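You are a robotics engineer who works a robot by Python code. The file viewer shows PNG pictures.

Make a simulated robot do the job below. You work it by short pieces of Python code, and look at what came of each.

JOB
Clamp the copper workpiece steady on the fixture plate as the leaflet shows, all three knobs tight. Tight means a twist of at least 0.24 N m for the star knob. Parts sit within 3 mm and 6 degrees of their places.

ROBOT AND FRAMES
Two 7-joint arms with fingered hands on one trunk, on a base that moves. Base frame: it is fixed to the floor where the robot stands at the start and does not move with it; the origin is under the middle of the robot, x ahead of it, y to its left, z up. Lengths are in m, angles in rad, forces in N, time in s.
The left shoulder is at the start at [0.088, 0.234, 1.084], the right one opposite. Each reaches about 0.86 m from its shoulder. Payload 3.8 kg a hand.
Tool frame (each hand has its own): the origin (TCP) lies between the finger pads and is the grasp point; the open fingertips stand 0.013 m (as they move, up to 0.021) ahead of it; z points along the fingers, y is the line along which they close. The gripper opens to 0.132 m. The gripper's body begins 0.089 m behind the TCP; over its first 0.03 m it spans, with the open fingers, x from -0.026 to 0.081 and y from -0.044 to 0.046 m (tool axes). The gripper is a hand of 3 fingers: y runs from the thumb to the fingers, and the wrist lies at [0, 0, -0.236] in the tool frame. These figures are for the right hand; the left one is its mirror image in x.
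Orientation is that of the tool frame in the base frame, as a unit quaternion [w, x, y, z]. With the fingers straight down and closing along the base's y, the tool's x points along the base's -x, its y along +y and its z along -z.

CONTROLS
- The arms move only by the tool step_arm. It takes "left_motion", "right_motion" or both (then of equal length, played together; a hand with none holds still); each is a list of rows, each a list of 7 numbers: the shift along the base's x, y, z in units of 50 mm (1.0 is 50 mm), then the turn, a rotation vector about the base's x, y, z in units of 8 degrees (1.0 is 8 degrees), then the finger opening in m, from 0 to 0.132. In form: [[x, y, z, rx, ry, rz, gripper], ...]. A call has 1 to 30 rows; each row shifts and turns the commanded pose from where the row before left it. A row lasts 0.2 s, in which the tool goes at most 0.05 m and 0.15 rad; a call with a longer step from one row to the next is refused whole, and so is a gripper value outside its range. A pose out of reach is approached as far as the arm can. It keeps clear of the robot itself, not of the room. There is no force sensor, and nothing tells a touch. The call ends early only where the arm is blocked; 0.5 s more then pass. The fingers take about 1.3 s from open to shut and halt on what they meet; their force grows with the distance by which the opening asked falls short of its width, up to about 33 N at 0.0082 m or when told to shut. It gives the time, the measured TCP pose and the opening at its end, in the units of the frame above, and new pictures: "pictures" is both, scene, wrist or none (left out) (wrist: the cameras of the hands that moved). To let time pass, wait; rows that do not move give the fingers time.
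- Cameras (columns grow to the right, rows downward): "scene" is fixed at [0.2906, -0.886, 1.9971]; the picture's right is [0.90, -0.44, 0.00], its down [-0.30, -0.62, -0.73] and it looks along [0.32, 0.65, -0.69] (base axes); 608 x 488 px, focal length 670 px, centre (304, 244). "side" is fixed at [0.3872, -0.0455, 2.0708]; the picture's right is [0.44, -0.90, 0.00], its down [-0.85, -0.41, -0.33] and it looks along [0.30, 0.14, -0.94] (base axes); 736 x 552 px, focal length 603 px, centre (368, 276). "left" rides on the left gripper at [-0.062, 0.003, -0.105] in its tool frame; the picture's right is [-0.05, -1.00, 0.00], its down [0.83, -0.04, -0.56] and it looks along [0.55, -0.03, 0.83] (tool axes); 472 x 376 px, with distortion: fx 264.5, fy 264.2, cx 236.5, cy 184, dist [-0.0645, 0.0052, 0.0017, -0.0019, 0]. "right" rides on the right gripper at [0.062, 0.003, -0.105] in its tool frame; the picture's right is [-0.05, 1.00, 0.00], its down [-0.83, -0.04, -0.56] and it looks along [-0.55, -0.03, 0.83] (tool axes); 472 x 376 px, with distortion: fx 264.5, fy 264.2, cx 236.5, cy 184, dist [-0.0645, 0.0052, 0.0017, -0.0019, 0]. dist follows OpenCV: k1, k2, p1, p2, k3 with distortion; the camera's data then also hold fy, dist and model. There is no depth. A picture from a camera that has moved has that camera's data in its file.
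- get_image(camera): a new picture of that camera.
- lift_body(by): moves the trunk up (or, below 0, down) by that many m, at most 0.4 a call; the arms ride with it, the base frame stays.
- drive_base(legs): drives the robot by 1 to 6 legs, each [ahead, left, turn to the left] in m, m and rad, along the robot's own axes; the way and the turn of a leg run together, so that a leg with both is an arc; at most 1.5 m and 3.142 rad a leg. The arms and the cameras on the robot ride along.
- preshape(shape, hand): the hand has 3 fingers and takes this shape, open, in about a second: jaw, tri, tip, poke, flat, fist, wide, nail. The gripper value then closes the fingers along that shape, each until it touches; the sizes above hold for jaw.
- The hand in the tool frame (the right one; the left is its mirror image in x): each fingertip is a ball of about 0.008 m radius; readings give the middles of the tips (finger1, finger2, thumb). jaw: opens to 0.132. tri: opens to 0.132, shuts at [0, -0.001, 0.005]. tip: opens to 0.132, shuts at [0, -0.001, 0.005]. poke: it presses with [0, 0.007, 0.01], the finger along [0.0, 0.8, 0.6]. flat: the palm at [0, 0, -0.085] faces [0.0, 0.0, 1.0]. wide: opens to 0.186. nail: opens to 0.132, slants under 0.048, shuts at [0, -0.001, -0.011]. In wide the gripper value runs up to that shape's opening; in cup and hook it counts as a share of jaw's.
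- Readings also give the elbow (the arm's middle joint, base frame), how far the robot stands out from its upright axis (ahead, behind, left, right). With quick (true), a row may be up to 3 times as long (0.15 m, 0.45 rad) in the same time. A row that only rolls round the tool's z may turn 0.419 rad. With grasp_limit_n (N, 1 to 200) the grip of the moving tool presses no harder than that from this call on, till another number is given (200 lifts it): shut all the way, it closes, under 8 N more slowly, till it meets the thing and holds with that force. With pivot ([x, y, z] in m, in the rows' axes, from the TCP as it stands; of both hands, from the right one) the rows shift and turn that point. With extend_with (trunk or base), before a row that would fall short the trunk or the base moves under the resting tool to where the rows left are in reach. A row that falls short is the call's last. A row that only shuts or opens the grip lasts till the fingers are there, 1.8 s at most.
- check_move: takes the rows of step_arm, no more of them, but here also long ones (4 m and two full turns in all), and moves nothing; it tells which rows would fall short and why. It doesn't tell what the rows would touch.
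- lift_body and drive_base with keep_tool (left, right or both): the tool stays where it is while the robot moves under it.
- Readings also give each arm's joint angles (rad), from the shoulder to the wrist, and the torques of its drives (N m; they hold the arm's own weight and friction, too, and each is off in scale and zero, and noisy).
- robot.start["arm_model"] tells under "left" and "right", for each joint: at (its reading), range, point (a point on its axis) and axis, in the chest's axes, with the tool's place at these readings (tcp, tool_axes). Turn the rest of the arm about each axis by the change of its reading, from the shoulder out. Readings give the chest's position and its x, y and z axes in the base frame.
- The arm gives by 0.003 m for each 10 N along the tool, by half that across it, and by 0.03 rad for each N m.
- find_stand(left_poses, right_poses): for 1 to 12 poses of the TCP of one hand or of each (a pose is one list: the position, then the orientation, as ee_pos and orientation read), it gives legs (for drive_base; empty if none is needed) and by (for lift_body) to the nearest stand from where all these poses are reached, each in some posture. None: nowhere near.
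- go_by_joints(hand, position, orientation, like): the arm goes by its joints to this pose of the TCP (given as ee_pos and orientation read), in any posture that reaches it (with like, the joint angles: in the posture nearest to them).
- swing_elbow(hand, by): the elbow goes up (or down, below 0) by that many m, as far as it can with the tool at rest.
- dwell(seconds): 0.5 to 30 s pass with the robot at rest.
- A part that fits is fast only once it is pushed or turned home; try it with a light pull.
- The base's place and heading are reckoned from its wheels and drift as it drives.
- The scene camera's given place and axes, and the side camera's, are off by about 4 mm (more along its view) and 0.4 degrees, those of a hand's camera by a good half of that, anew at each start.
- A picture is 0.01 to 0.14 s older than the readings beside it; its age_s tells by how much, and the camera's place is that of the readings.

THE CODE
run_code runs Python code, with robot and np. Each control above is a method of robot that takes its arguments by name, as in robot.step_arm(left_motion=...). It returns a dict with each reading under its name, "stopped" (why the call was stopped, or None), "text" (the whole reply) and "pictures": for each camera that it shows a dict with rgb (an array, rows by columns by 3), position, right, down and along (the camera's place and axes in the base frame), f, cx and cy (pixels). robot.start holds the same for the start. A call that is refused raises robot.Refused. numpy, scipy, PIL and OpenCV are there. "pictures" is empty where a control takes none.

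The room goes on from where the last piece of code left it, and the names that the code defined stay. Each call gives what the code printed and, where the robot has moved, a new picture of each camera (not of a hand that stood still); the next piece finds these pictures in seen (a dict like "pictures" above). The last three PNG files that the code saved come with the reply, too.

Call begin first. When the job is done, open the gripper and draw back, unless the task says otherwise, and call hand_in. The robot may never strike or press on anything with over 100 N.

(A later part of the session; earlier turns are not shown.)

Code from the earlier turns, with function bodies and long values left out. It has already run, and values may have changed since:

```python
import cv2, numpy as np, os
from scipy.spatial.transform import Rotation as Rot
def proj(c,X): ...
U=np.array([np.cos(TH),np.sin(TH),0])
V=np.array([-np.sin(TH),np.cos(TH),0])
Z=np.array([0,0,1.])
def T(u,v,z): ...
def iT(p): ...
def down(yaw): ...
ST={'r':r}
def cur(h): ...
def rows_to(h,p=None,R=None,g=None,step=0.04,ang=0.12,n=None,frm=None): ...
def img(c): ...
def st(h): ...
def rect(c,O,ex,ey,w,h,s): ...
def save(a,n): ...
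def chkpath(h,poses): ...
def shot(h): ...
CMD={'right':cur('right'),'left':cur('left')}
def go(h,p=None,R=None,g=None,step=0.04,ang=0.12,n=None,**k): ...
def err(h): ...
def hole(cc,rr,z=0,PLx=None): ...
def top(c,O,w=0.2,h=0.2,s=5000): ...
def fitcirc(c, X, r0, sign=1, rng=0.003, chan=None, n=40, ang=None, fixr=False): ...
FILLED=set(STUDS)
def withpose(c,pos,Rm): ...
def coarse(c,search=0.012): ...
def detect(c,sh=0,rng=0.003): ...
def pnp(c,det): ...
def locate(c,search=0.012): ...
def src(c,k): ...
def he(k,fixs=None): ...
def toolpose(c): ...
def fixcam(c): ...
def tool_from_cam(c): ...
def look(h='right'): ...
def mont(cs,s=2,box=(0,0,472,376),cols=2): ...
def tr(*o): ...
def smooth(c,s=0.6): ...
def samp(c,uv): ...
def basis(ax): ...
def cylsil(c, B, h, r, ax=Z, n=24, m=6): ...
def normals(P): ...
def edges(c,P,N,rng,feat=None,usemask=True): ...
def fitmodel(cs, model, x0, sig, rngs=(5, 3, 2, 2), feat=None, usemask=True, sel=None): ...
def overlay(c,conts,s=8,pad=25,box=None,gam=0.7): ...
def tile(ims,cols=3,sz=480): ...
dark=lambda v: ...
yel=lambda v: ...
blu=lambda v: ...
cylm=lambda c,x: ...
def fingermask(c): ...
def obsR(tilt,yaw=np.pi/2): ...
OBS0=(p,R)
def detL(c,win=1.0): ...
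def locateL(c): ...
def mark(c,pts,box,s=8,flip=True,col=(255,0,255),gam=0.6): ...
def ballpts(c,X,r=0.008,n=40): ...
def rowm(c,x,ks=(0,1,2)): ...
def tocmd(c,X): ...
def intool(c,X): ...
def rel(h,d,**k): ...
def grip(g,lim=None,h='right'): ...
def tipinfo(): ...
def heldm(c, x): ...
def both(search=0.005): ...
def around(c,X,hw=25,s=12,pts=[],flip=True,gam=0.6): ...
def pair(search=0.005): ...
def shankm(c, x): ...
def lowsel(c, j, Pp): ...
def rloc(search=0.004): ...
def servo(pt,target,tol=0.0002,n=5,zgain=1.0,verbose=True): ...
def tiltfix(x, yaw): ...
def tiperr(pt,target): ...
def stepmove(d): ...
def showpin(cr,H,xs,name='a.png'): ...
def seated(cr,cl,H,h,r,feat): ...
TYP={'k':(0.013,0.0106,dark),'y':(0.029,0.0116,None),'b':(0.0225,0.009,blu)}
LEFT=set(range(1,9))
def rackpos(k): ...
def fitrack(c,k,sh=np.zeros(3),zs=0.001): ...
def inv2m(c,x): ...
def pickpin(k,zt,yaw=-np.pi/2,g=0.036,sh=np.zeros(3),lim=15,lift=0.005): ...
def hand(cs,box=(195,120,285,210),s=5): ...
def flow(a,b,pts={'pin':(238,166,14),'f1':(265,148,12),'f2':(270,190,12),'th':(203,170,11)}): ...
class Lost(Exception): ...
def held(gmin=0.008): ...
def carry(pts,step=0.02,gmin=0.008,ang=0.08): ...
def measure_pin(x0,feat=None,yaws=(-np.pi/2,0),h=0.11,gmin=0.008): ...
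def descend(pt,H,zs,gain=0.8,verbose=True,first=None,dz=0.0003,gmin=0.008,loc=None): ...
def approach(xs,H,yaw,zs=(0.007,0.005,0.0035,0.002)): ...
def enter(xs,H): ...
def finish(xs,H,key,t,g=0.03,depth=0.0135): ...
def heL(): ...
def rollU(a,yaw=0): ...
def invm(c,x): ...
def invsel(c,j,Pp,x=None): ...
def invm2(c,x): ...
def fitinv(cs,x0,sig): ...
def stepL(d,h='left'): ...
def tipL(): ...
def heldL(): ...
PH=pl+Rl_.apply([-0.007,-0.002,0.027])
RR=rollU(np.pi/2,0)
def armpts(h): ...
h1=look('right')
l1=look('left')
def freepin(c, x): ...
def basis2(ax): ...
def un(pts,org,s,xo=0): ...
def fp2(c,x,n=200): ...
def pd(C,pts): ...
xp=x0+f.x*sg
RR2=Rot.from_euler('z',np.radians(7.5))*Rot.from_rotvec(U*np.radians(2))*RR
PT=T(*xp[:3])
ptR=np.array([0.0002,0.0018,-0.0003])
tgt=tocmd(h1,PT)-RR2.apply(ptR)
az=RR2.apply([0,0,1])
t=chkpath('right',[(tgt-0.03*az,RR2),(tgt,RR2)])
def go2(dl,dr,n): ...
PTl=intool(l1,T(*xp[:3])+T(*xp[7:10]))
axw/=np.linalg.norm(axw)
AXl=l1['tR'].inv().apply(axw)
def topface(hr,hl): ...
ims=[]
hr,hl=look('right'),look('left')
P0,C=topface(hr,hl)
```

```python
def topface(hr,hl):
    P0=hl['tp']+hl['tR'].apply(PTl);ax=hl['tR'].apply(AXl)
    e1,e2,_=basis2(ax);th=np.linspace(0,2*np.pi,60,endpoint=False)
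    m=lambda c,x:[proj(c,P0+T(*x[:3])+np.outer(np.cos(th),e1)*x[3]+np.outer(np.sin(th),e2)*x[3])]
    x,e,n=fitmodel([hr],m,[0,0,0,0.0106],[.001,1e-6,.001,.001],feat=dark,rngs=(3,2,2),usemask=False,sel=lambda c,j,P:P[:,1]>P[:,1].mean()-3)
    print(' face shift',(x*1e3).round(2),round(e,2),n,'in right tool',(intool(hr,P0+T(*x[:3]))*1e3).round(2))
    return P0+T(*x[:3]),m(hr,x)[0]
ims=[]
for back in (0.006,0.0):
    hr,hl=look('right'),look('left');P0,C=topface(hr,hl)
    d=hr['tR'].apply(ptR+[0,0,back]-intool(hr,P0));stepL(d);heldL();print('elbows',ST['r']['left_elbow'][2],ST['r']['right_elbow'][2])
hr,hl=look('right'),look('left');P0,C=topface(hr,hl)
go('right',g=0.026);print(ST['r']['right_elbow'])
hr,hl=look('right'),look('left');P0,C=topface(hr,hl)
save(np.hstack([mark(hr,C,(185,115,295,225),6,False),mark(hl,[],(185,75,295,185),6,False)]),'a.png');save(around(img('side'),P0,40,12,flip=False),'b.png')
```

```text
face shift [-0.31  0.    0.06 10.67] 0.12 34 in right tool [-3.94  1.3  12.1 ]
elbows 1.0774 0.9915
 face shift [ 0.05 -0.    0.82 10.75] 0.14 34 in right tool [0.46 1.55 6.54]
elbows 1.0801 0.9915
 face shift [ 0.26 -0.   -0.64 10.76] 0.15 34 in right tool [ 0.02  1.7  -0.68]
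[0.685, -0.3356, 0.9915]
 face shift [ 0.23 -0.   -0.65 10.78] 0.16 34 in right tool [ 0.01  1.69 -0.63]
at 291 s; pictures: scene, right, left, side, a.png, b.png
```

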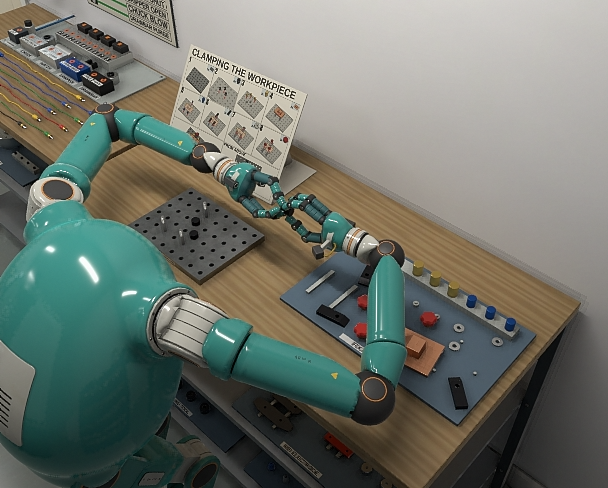

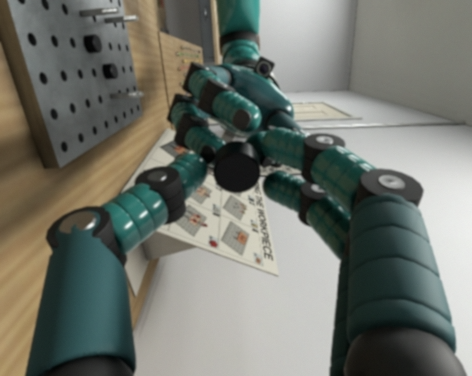

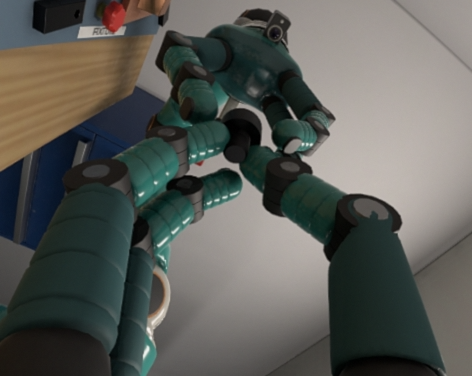

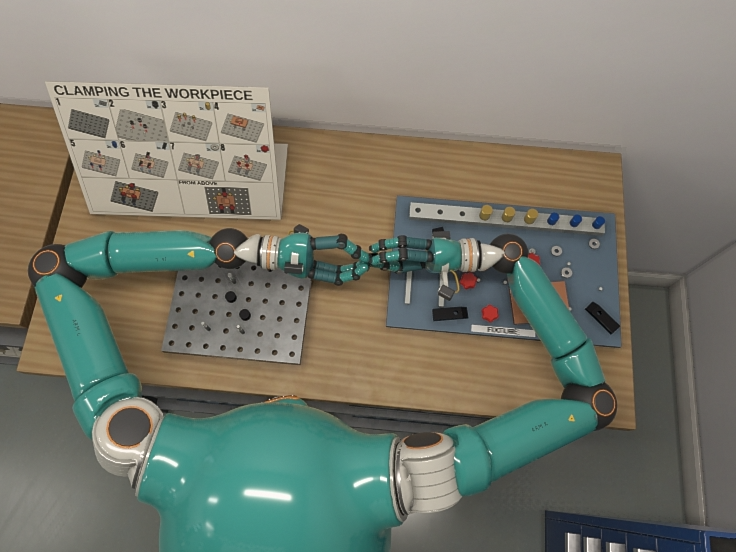

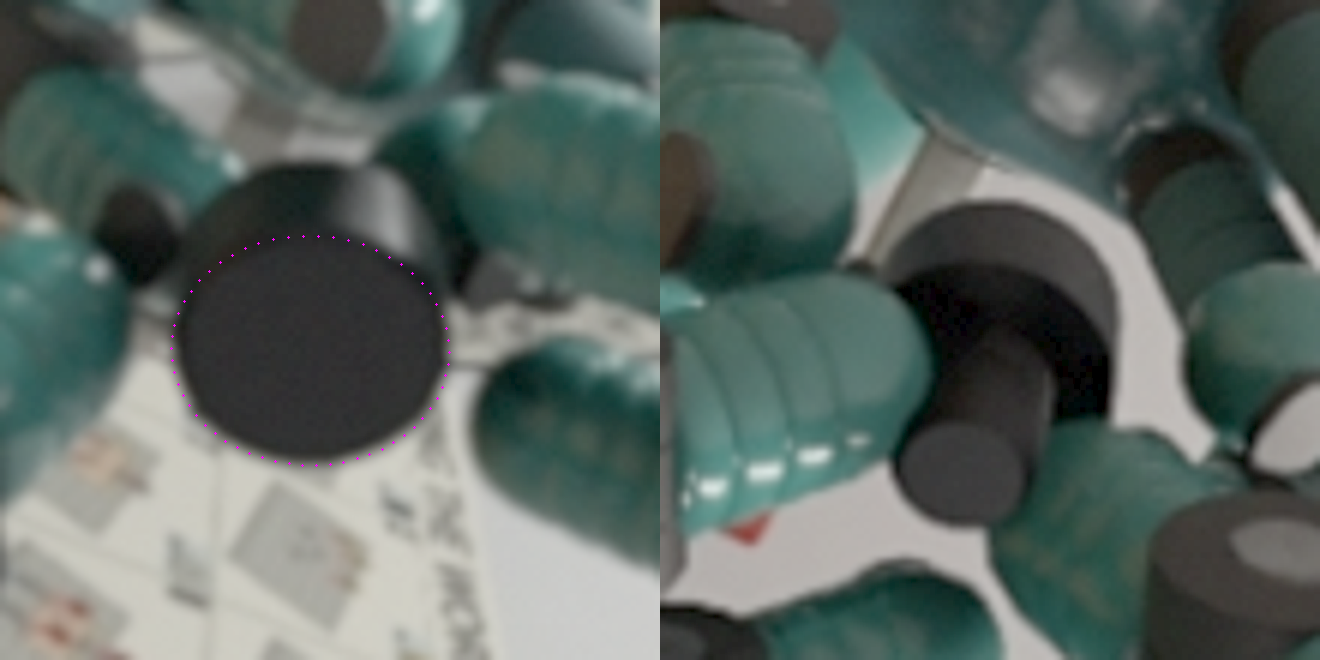

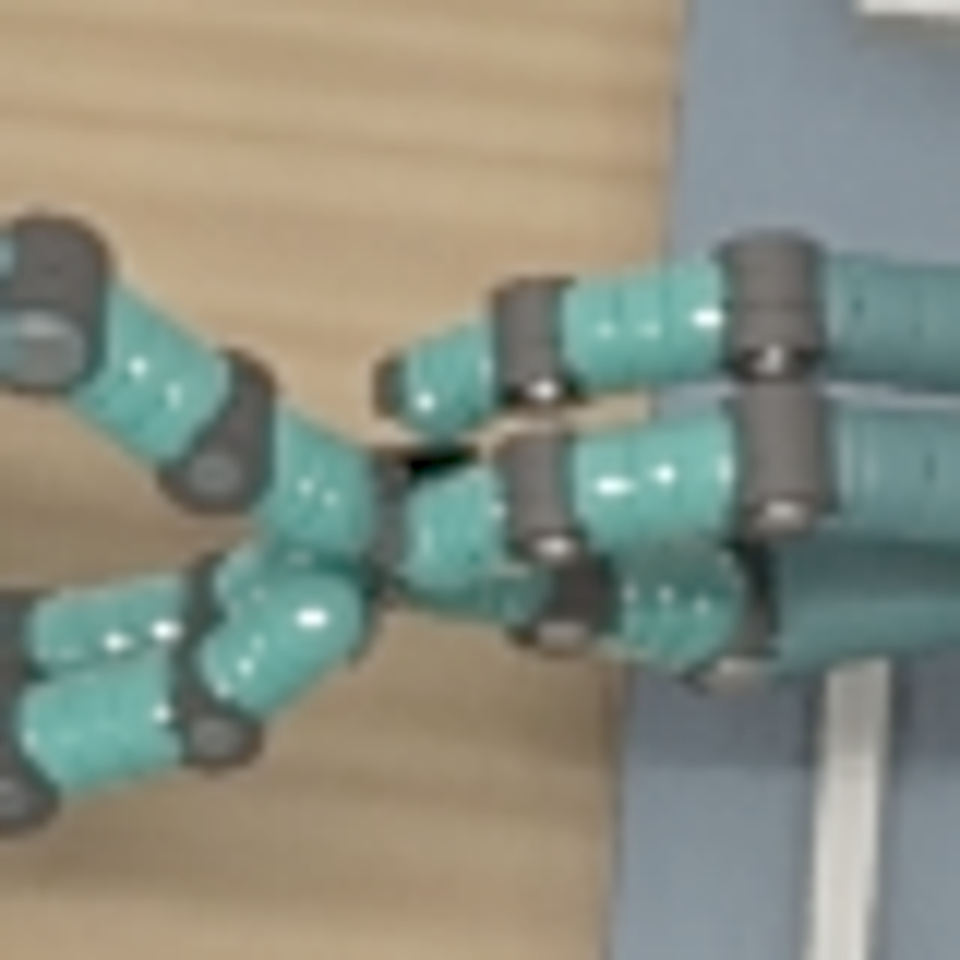

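```python
grip(0,7);tipinfo();tipL();a1,b1=look('right'),look('left')
grip(0,10);tipinfo();tipL();a2,b2=look('right'),look('left');print(ST['r']['right_elbow'])
save(np.hstack([mark(a1,[],(185,115,295,225),4,False),mark(b1,[],(185,75,295,185),4,False),mark(a2,[],(185,115,295,225),4,False),mark(b2,[],(185,75,295,185),4,False)]),'a.png')
```

```text
g 0.0149 tips [[12.0, 13.3, 4.7], [-12.5, 14.7, 5.3], [0.2, -16.2, 3.8]] err (array([-0.2,  0.6, -1.4]), array([0.02, 0.16, 0.  ]))
gL 0.002 [[-11.8, 11.0, 5.7], [12.5, 1.8, 3.0], [-0.7, -9.7, 4.0]]
g 0.0133 tips [[12.0, 13.3, 4.7], [-12.1, 13.8, 5.2], [0.2, -16.2, 3.8]] err (array([-0.2,  0.5, -1.4]), array([0.02, 0.16, 0.  ]))
gL 0.0019 [[-11.8, 11.0, 5.7], [11.8, 1.9, 1.9], [-0.7, -9.7, 4.0]]
[0.685, -0.3356, 0.9915]
at 294 s; pictures: scene, right, side, a.png
```

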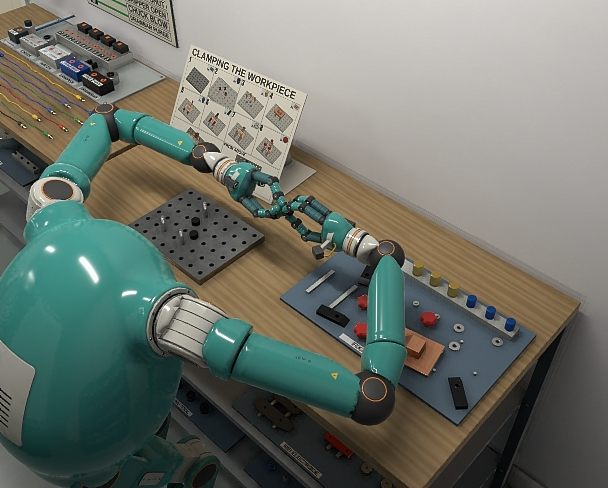

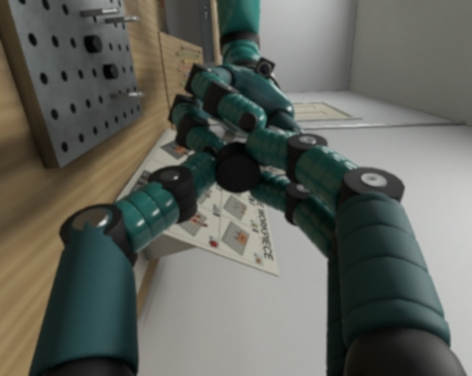

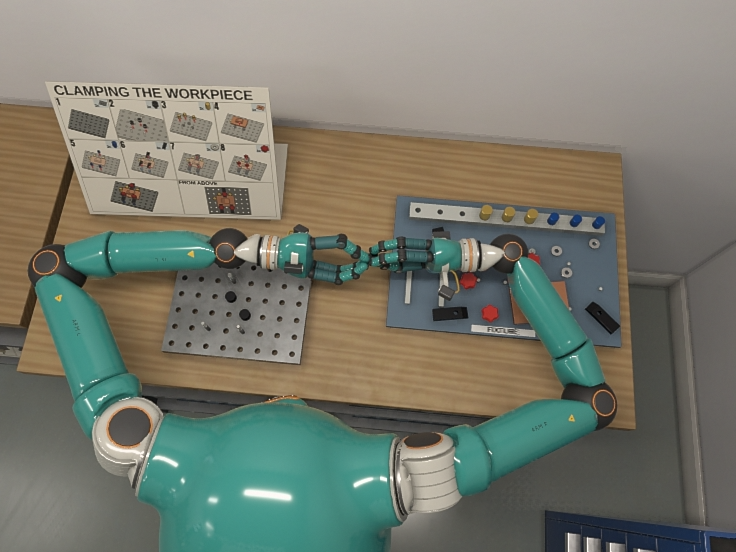

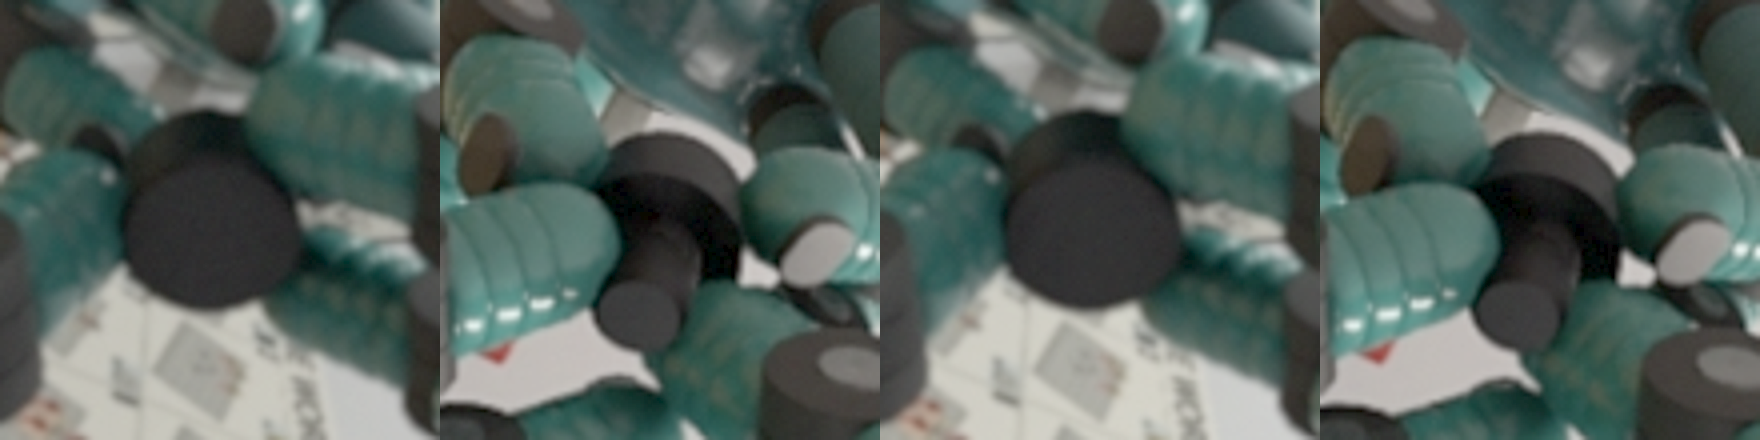

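```python
zl=CMD['left'][1].apply([0,0,1])
grip(0.013,None,'left');tipL();tipinfo();a1=look('right')
stepL(-0.02*zl);tipinfo();a2=look('right');held()
go('left',CMD['left'][0]-0.05*zl,g=0.04);print(ST['r']['left_elbow'])
b2=look('left')
save(np.hstack([mark(a1,[],(185,115,295,225),5,False),mark(a2,[],(185,115,295,225),5,False),mark(b2,[],(185,35,295,145),5,False)]),'a.png')
```

```text
gL 0.0125 [[-12.2, 16.4, 5.0], [12.1, 7.0, 1.7], [-0.7, -15.2, 4.0]]
g 0.0134 tips [[12.0, 13.3, 4.7], [-12.1, 13.8, 5.2], [0.2, -16.2, 3.8]] err (array([ 0.1,  0.3, -1.4]), array([-0.08,  0.01, -0.02]))
g 0.0134 tips [[12.0, 13.3, 4.7], [-12.1, 13.8, 5.2], [-0.1, -15.0, 3.5]] err (array([-0. ,  0.7, -1.3]), array([0.02, 0.16, 0.  ]))
[0.4162, 0.6342, 1.0573]
at 297 s; pictures: scene, left, side, a.png
```

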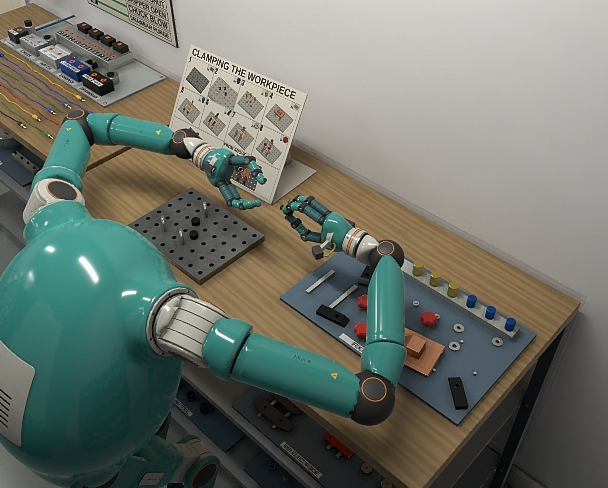

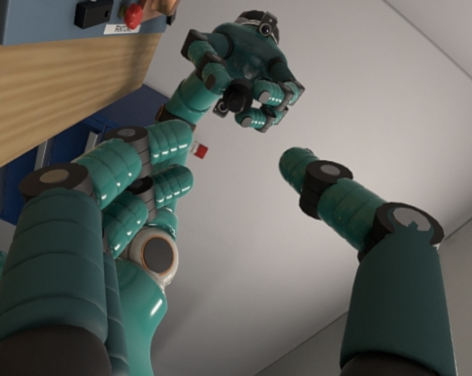

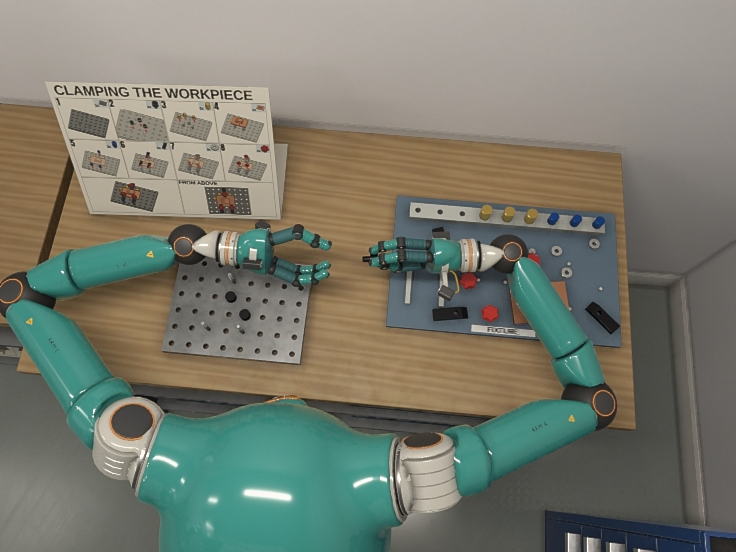

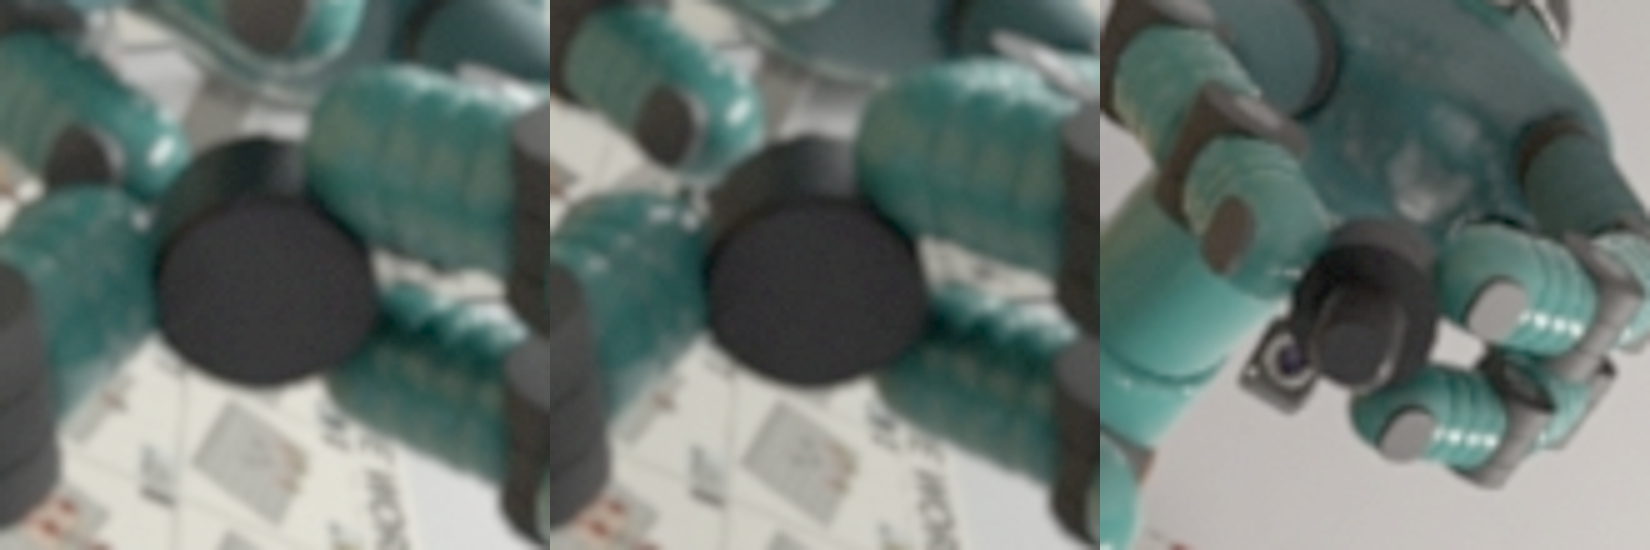

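```python
def gosafe(h,p,R,step=0.02,ang=0.1,chunk=2,zmin=0.965,g=None):
    p0,R0=CMD[h];n=max(1,int(np.ceil(max(np.linalg.norm(p-p0)/step,(R*R0.inv()).magnitude()/ang)/chunk)));rv=(R*R0.inv()).as_rotvec();zs=[]
    for i in range(1,n+1):
        r=go(h,p0+(p-p0)*i/n,Rot.from_rotvec(rv*i/n)*R0,n=chunk,g=g);z=r[h+'_elbow'][2];zs.append(z)
        if r['stopped']: raise Lost('stopped')
        if z<zmin:
            ST['r']=robot.swing_elbow(hand=h,by=0.06);zs.append(('swung',ST['r'][h+'_elbow'][2]))
    print(h,'elbow',zs)
gosafe('left',T(0.70,0.08,1.06),rollU(-0.7,0.6),step=0.03,ang=0.12)
gosafe('right',T(0.74,-0.13,1.02),rollU(0.7,0),step=0.02,ang=0.12);held()
gosafe('right',T(0.74,-0.11,0.93),down(0),step=0.02,ang=0.12);held()
p,R=OBS0
print(chkpath('left',[(p+0.08*Z,R),(p,R)]))
gosafe('left',p+0.08*Z,R,step=0.04,ang=0.12,g=0.132);gosafe('left',p,R);st('left');st('right');tipinfo()
```

```text
left elbow [1.1213, 1.1515, 1.1677, 1.1765]
right elbow [1.0167, 1.0482, 1.0714, 1.0898]
right elbow [1.1006, 1.1053, 1.1123]
every row is in reach
left elbow [1.1731, 1.1734, 1.1693, 1.1773, 1.1774]
left elbow [1.1772, 1.175, 1.1745]
left uvz [0.6847 0.3003 0.9371] rot [-40.21  40.14  83.16] g 0.1319 q [1.679, 2.094, -1.491, 1.925, -0.356, 1.218, -0.152]
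right uvz [ 0.7405 -0.1103  0.9288] rot [0.02 0.11 0.18] g 0.0129 q [1.97, 0.953, -1.091, 1.974, 1.742, -1.731, -0.093]
g 0.0129 tips [[11.7, 13.8, 4.4], [-13.2, 14.6, 5.1], [0.0, -14.7, 3.9]] err (array([ 0.5, -0.3, -1.2]), array([0.02, 0.11, 0.18]))
at 313 s; pictures: scene, right, left, side
```

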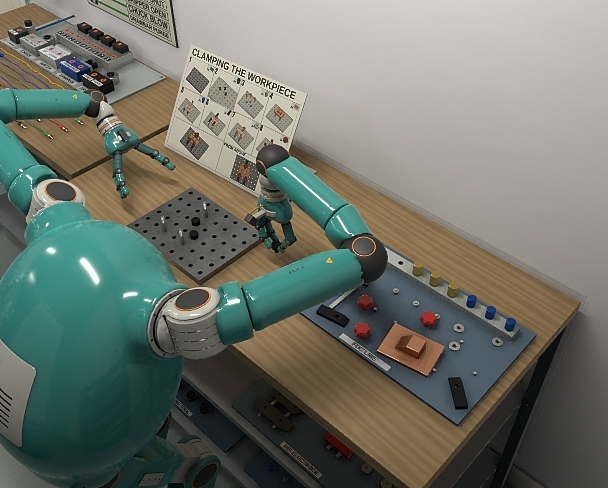

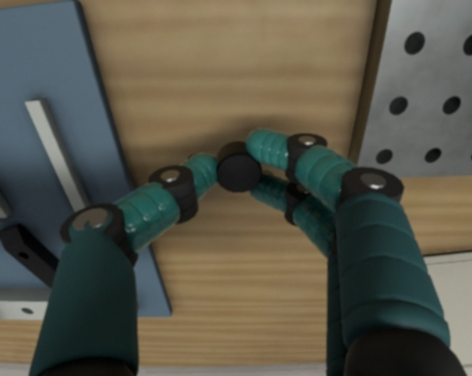

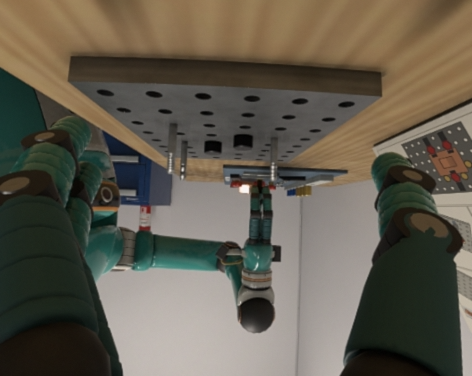

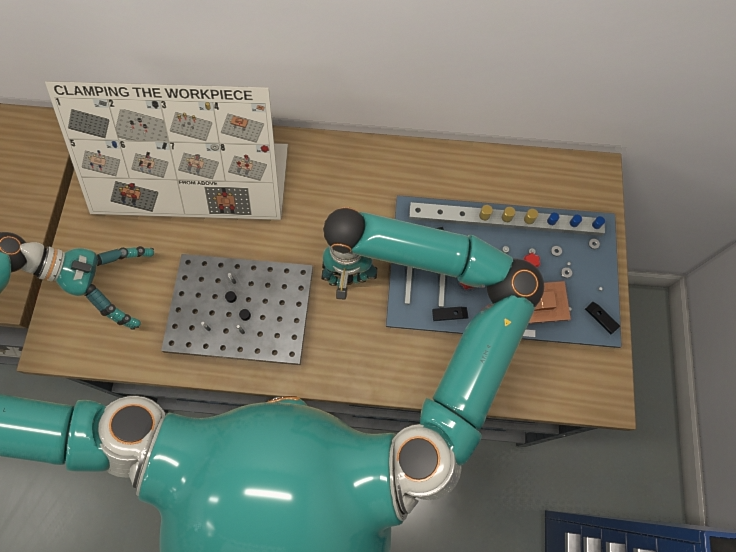

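```python
carry([(T(0.72,-0.04,0.945),None),(T(0.70,0.06,0.975),None)])
xs,vs=measure_pin([0,0.002,0.026,0,0,0.0053],dark,yaws=(-np.pi/2,0))
H=hole(3,4)
if abs(xs[3])<0.15 and abs(xs[4])<0.15:
    cr,e=approach(xs,H,0);cr,e=enter(xs,H);showpin(cr,H,xs,'b.png');tipinfo()
```

```text
g 0.0129 g 0.0129
 g 0.0133
 g 0.0133
shank [ 0.2018  2.271  25.7377] [-0.25    0.4582] 5.301254825548581 0.08255744323192107 72
 g 0.0133
 z7.0 [-0.15  0.16  7.5 ] 14 0.069
 z5.0 [-0.18  0.24  5.3 ] 16 0.072
 z3.5 [-0.23  0.25  3.1 ] 15 0.053
 z2.0 [-0.28  0.25  1.91] 15 0.057
 z0.5 [-0.37  0.26  0.71] 15 0.054
 z-1.0 [-0.36  0.4  -0.59] 15 0.06
 z-2.8 [-0.35  0.35 -3.16] 16 0.064
g 0.0129 tips [[11.7, 13.3, 5.1], [-13.2, 14.6, 5.1], [0.0, -14.7, 3.9]] err (array([ 1.7,  0.9, -2.4]), array([-0.03,  0.05,  0.07]))
at 333 s; pictures: scene, right, side, a.png, b.png
```

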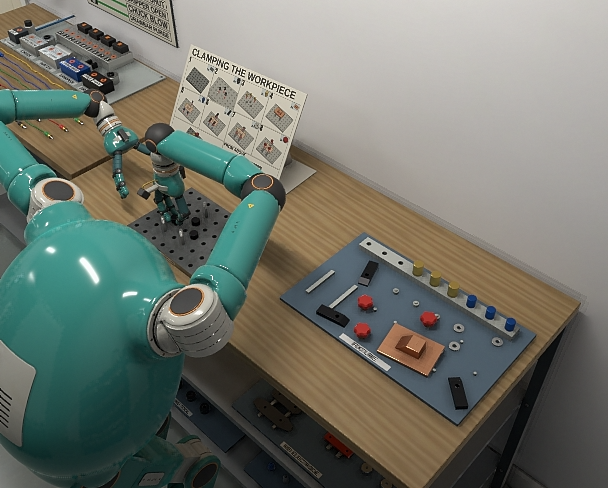

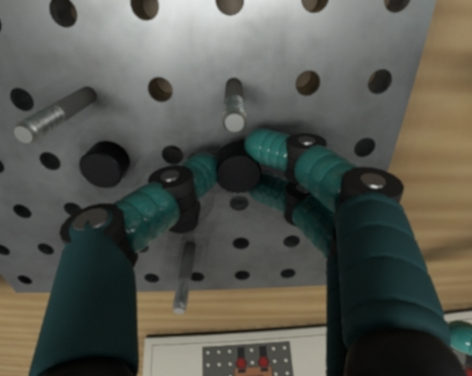

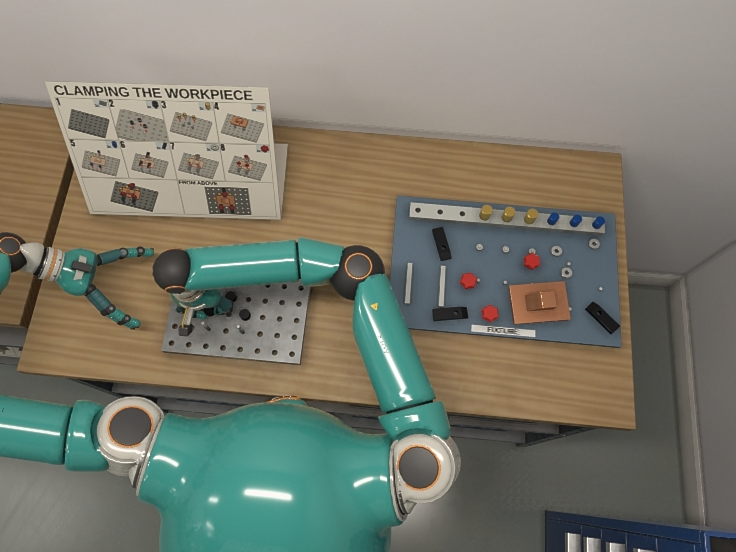

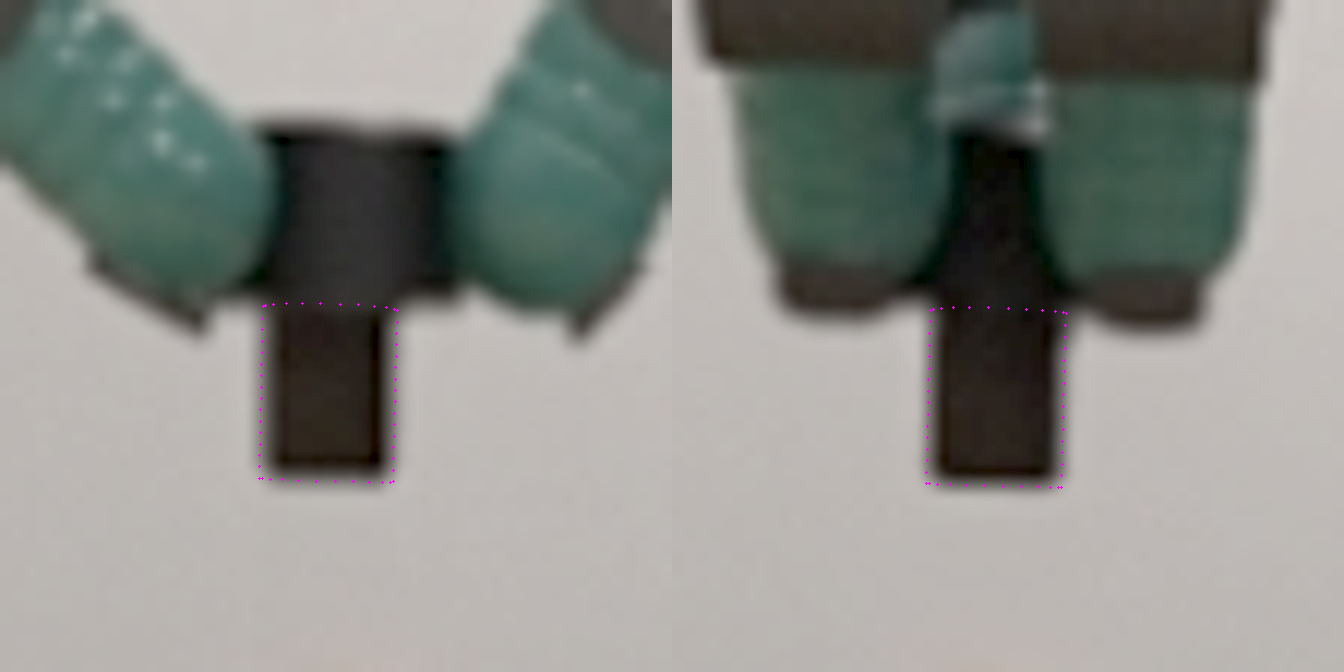

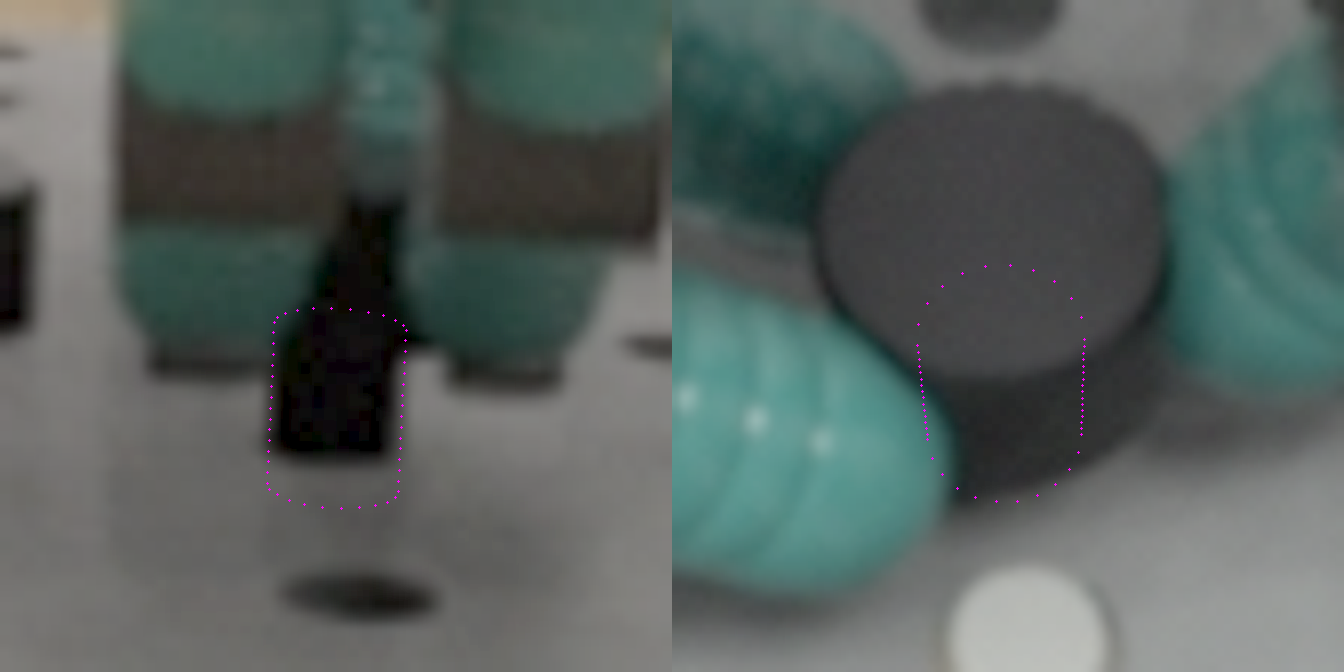

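```python
def finish(xs,H,key,t,g=0.03,depth=0.0135):
    cr,e=descend(xs[:3],H,[-0.006,-(0.006+depth)/2,-depth],gain=0.5)
    grip(g);rel('right',0.065*Z,step=0.01);FILLED.add(key)
    cr,cl=both();im=seated(cr,cl,H,*TYP[t]);save(im,'a.png')
    CMD['right']=(CMD['right'][0]+0.7*(cr['tp']-CMD['right'][0]),CMD['right'][1])
    return cr,cl
cr,cl=finish(xs,H,(3,4),'k',depth=0.011)
pts=np.vstack([cylsil(cl,hole(*k),0.012,0.01) for k in[(4,3),(3,4),(5,4)]])
save(mark(cl,pts,(180,115,270,175),14),'b.png')
```

```text
z-6.0 [-0.14  0.3  -5.86] 15 0.073
 z-8.5 [-0.08  0.31 -8.76] 14 0.057
 z-11.0 [ -0.13   0.3  -11.08] 13 0.065
seat [ 0.4399 -0.1866  0.2732 12.233  10.8714] top 12.506244009184842 0.15192984858821204 110
at 338 s; pictures: scene, right, side, a.png, b.png
```

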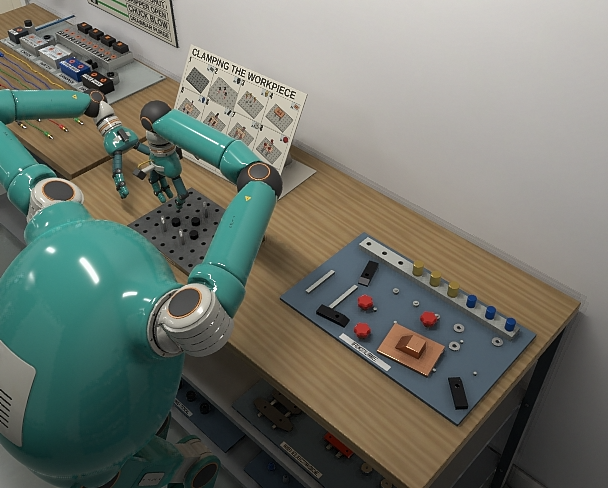

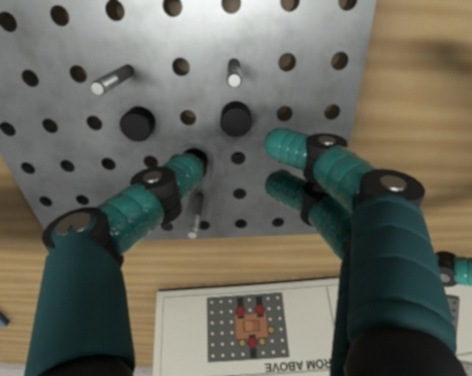

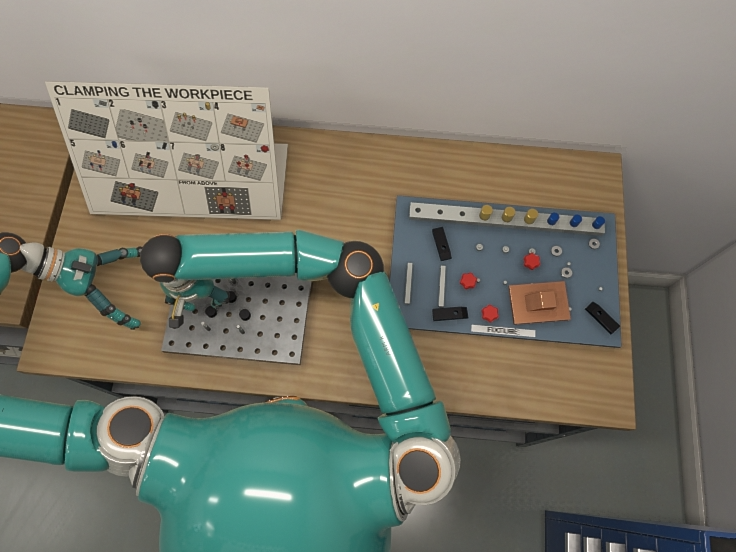

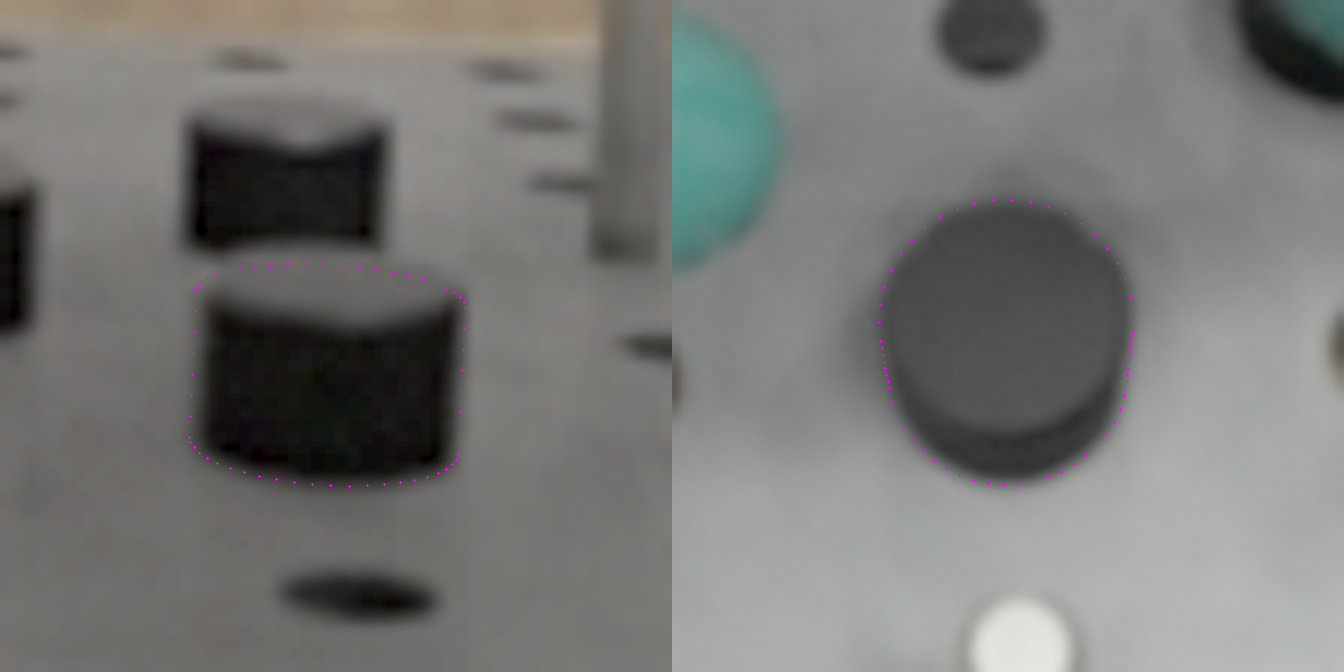

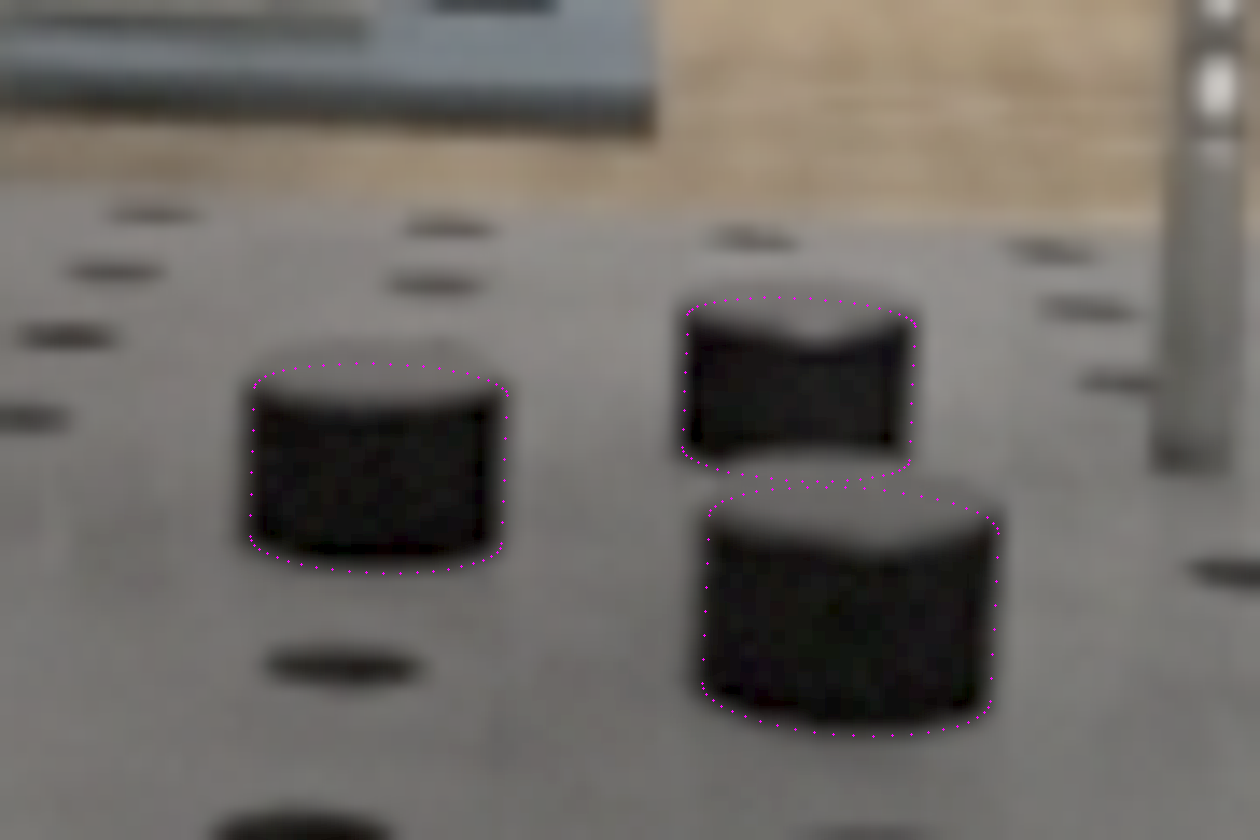

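```python
go('right',T(0.72,0.0,0.985))
out=pickpin(3,0.023,g=0.04,lim=10)
rel('right',0.02*Z,step=0.004);held();out.append(look());LEFT.discard(3)
save(hand(out,(190,120,290,220),4),'b.png')
def toplate(z0=0.94):
    p=iT(CMD['right'][0])
    carry([(T(p[0]-0.005,min(p[1]+0.12,-0.24),z0),None),(T(0.8,-0.1,z0),None),(T(0.72,-0.04,z0+0.015),None),(T(0.70,0.06,0.99),None)])
toplate(0.94)
xs,vs=measure_pin([0,0.002,0.037,0,0,0.0053],dark,h=0.12,yaws=(-np.pi/2,0))
```

```text
rack 3 [ 1.32  0.29 -0.31] 0.26 169 in tool [ 0.71  2.85 51.23]
 rack 3 [-0.12  0.6   0.53] 0.276 156 in tool [ 0.6   1.27 25.11]
 rack 3 [-0.1  -0.64 -0.24] 0.229 155 in tool [ 0.25  2.62 23.11]
g 0.014 tips [[12.0, 16.1, 6.0], [-11.8, 16.2, 5.3], [-0.4, -16.2, 3.9]] err (array([-0.3, -1.8, -0.3]), array([ 0.13, -0.19,  0.02]))
g 0.0136 tips [[12.0, 16.1, 6.0], [-12.7, 17.8, 5.5], [-0.6, -15.7, 3.5]] err (array([-0.7, -0.4,  0.1]), array([ 0.13, -0.19,  0.02]))
 g 0.0137 g 0.0137 g 0.0137 g 0.0137
 g 0.0137
 g 0.0137
shank [-0.6684  2.6085 37.6641] [-0.5711  0.5363] 5.517088253878475 0.073496488944045 72
at 363 s; pictures: scene, right, side, b.png, a.png
```

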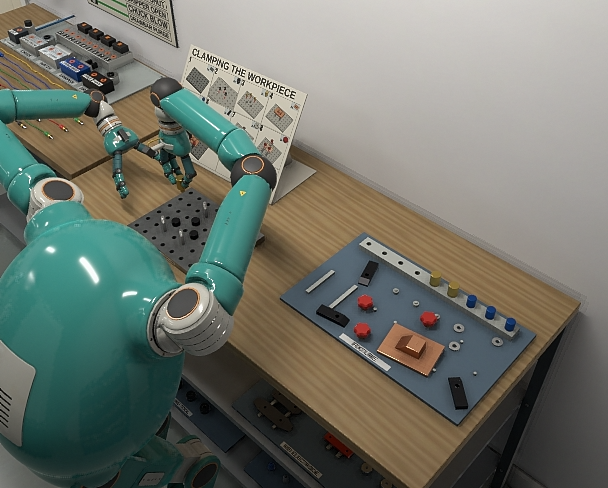

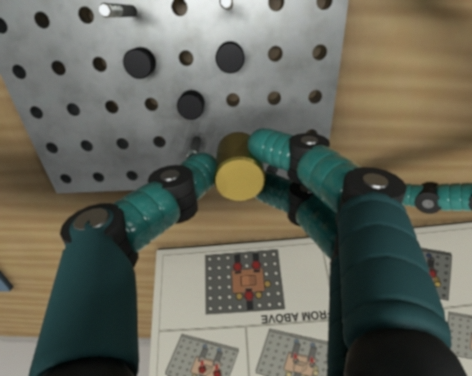

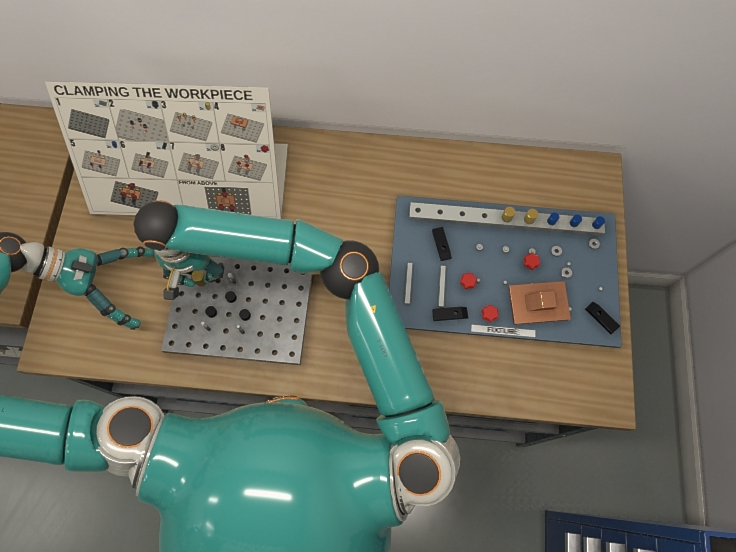

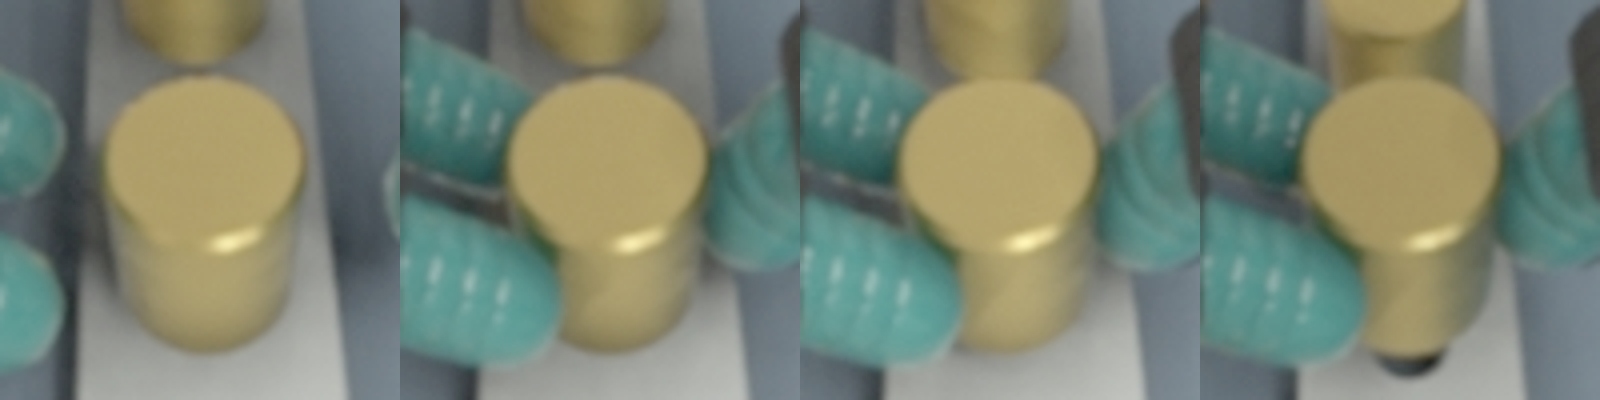

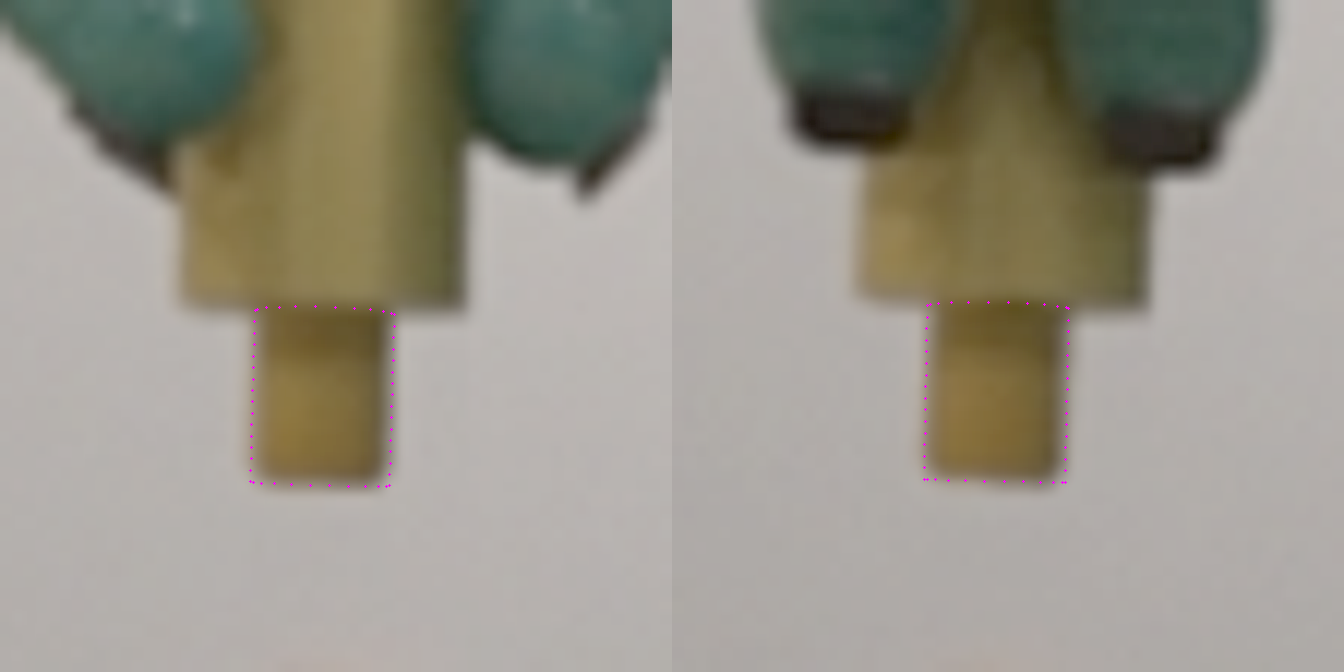

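```python
H=hole(5,2)
cr,e=approach(xs,H,-np.pi/2);cr,e=enter(xs,H);showpin(cr,H,xs,'b.png');tipinfo()
```

```text
g 0.0137
 z7.0 [0.63 0.43 6.32] 13 0.056
 z5.0 [ 0.02 -0.2   4.68] 13 0.041
 z3.5 [-0.66  0.63  3.06] 13 0.05
 z2.0 [ 0.27 -0.31  2.74] 13 0.044
 z0.5 [ 0.2  -0.11  0.19] 12 0.035
 z-1.0 [ 0.27 -0.12 -0.45] 12 0.036
 z-2.8 [ 0.24 -0.03 -3.09] 12 0.058
g 0.0136 tips [[12.1, 14.5, 5.8], [-12.6, 15.0, 4.2], [0.4, -15.8, 4.3]] err (array([ 1.4, -0.2,  0.9]), array([ 0.13,  0.37, -0.14]))
at 374 s; pictures: scene, right, side, b.png
```

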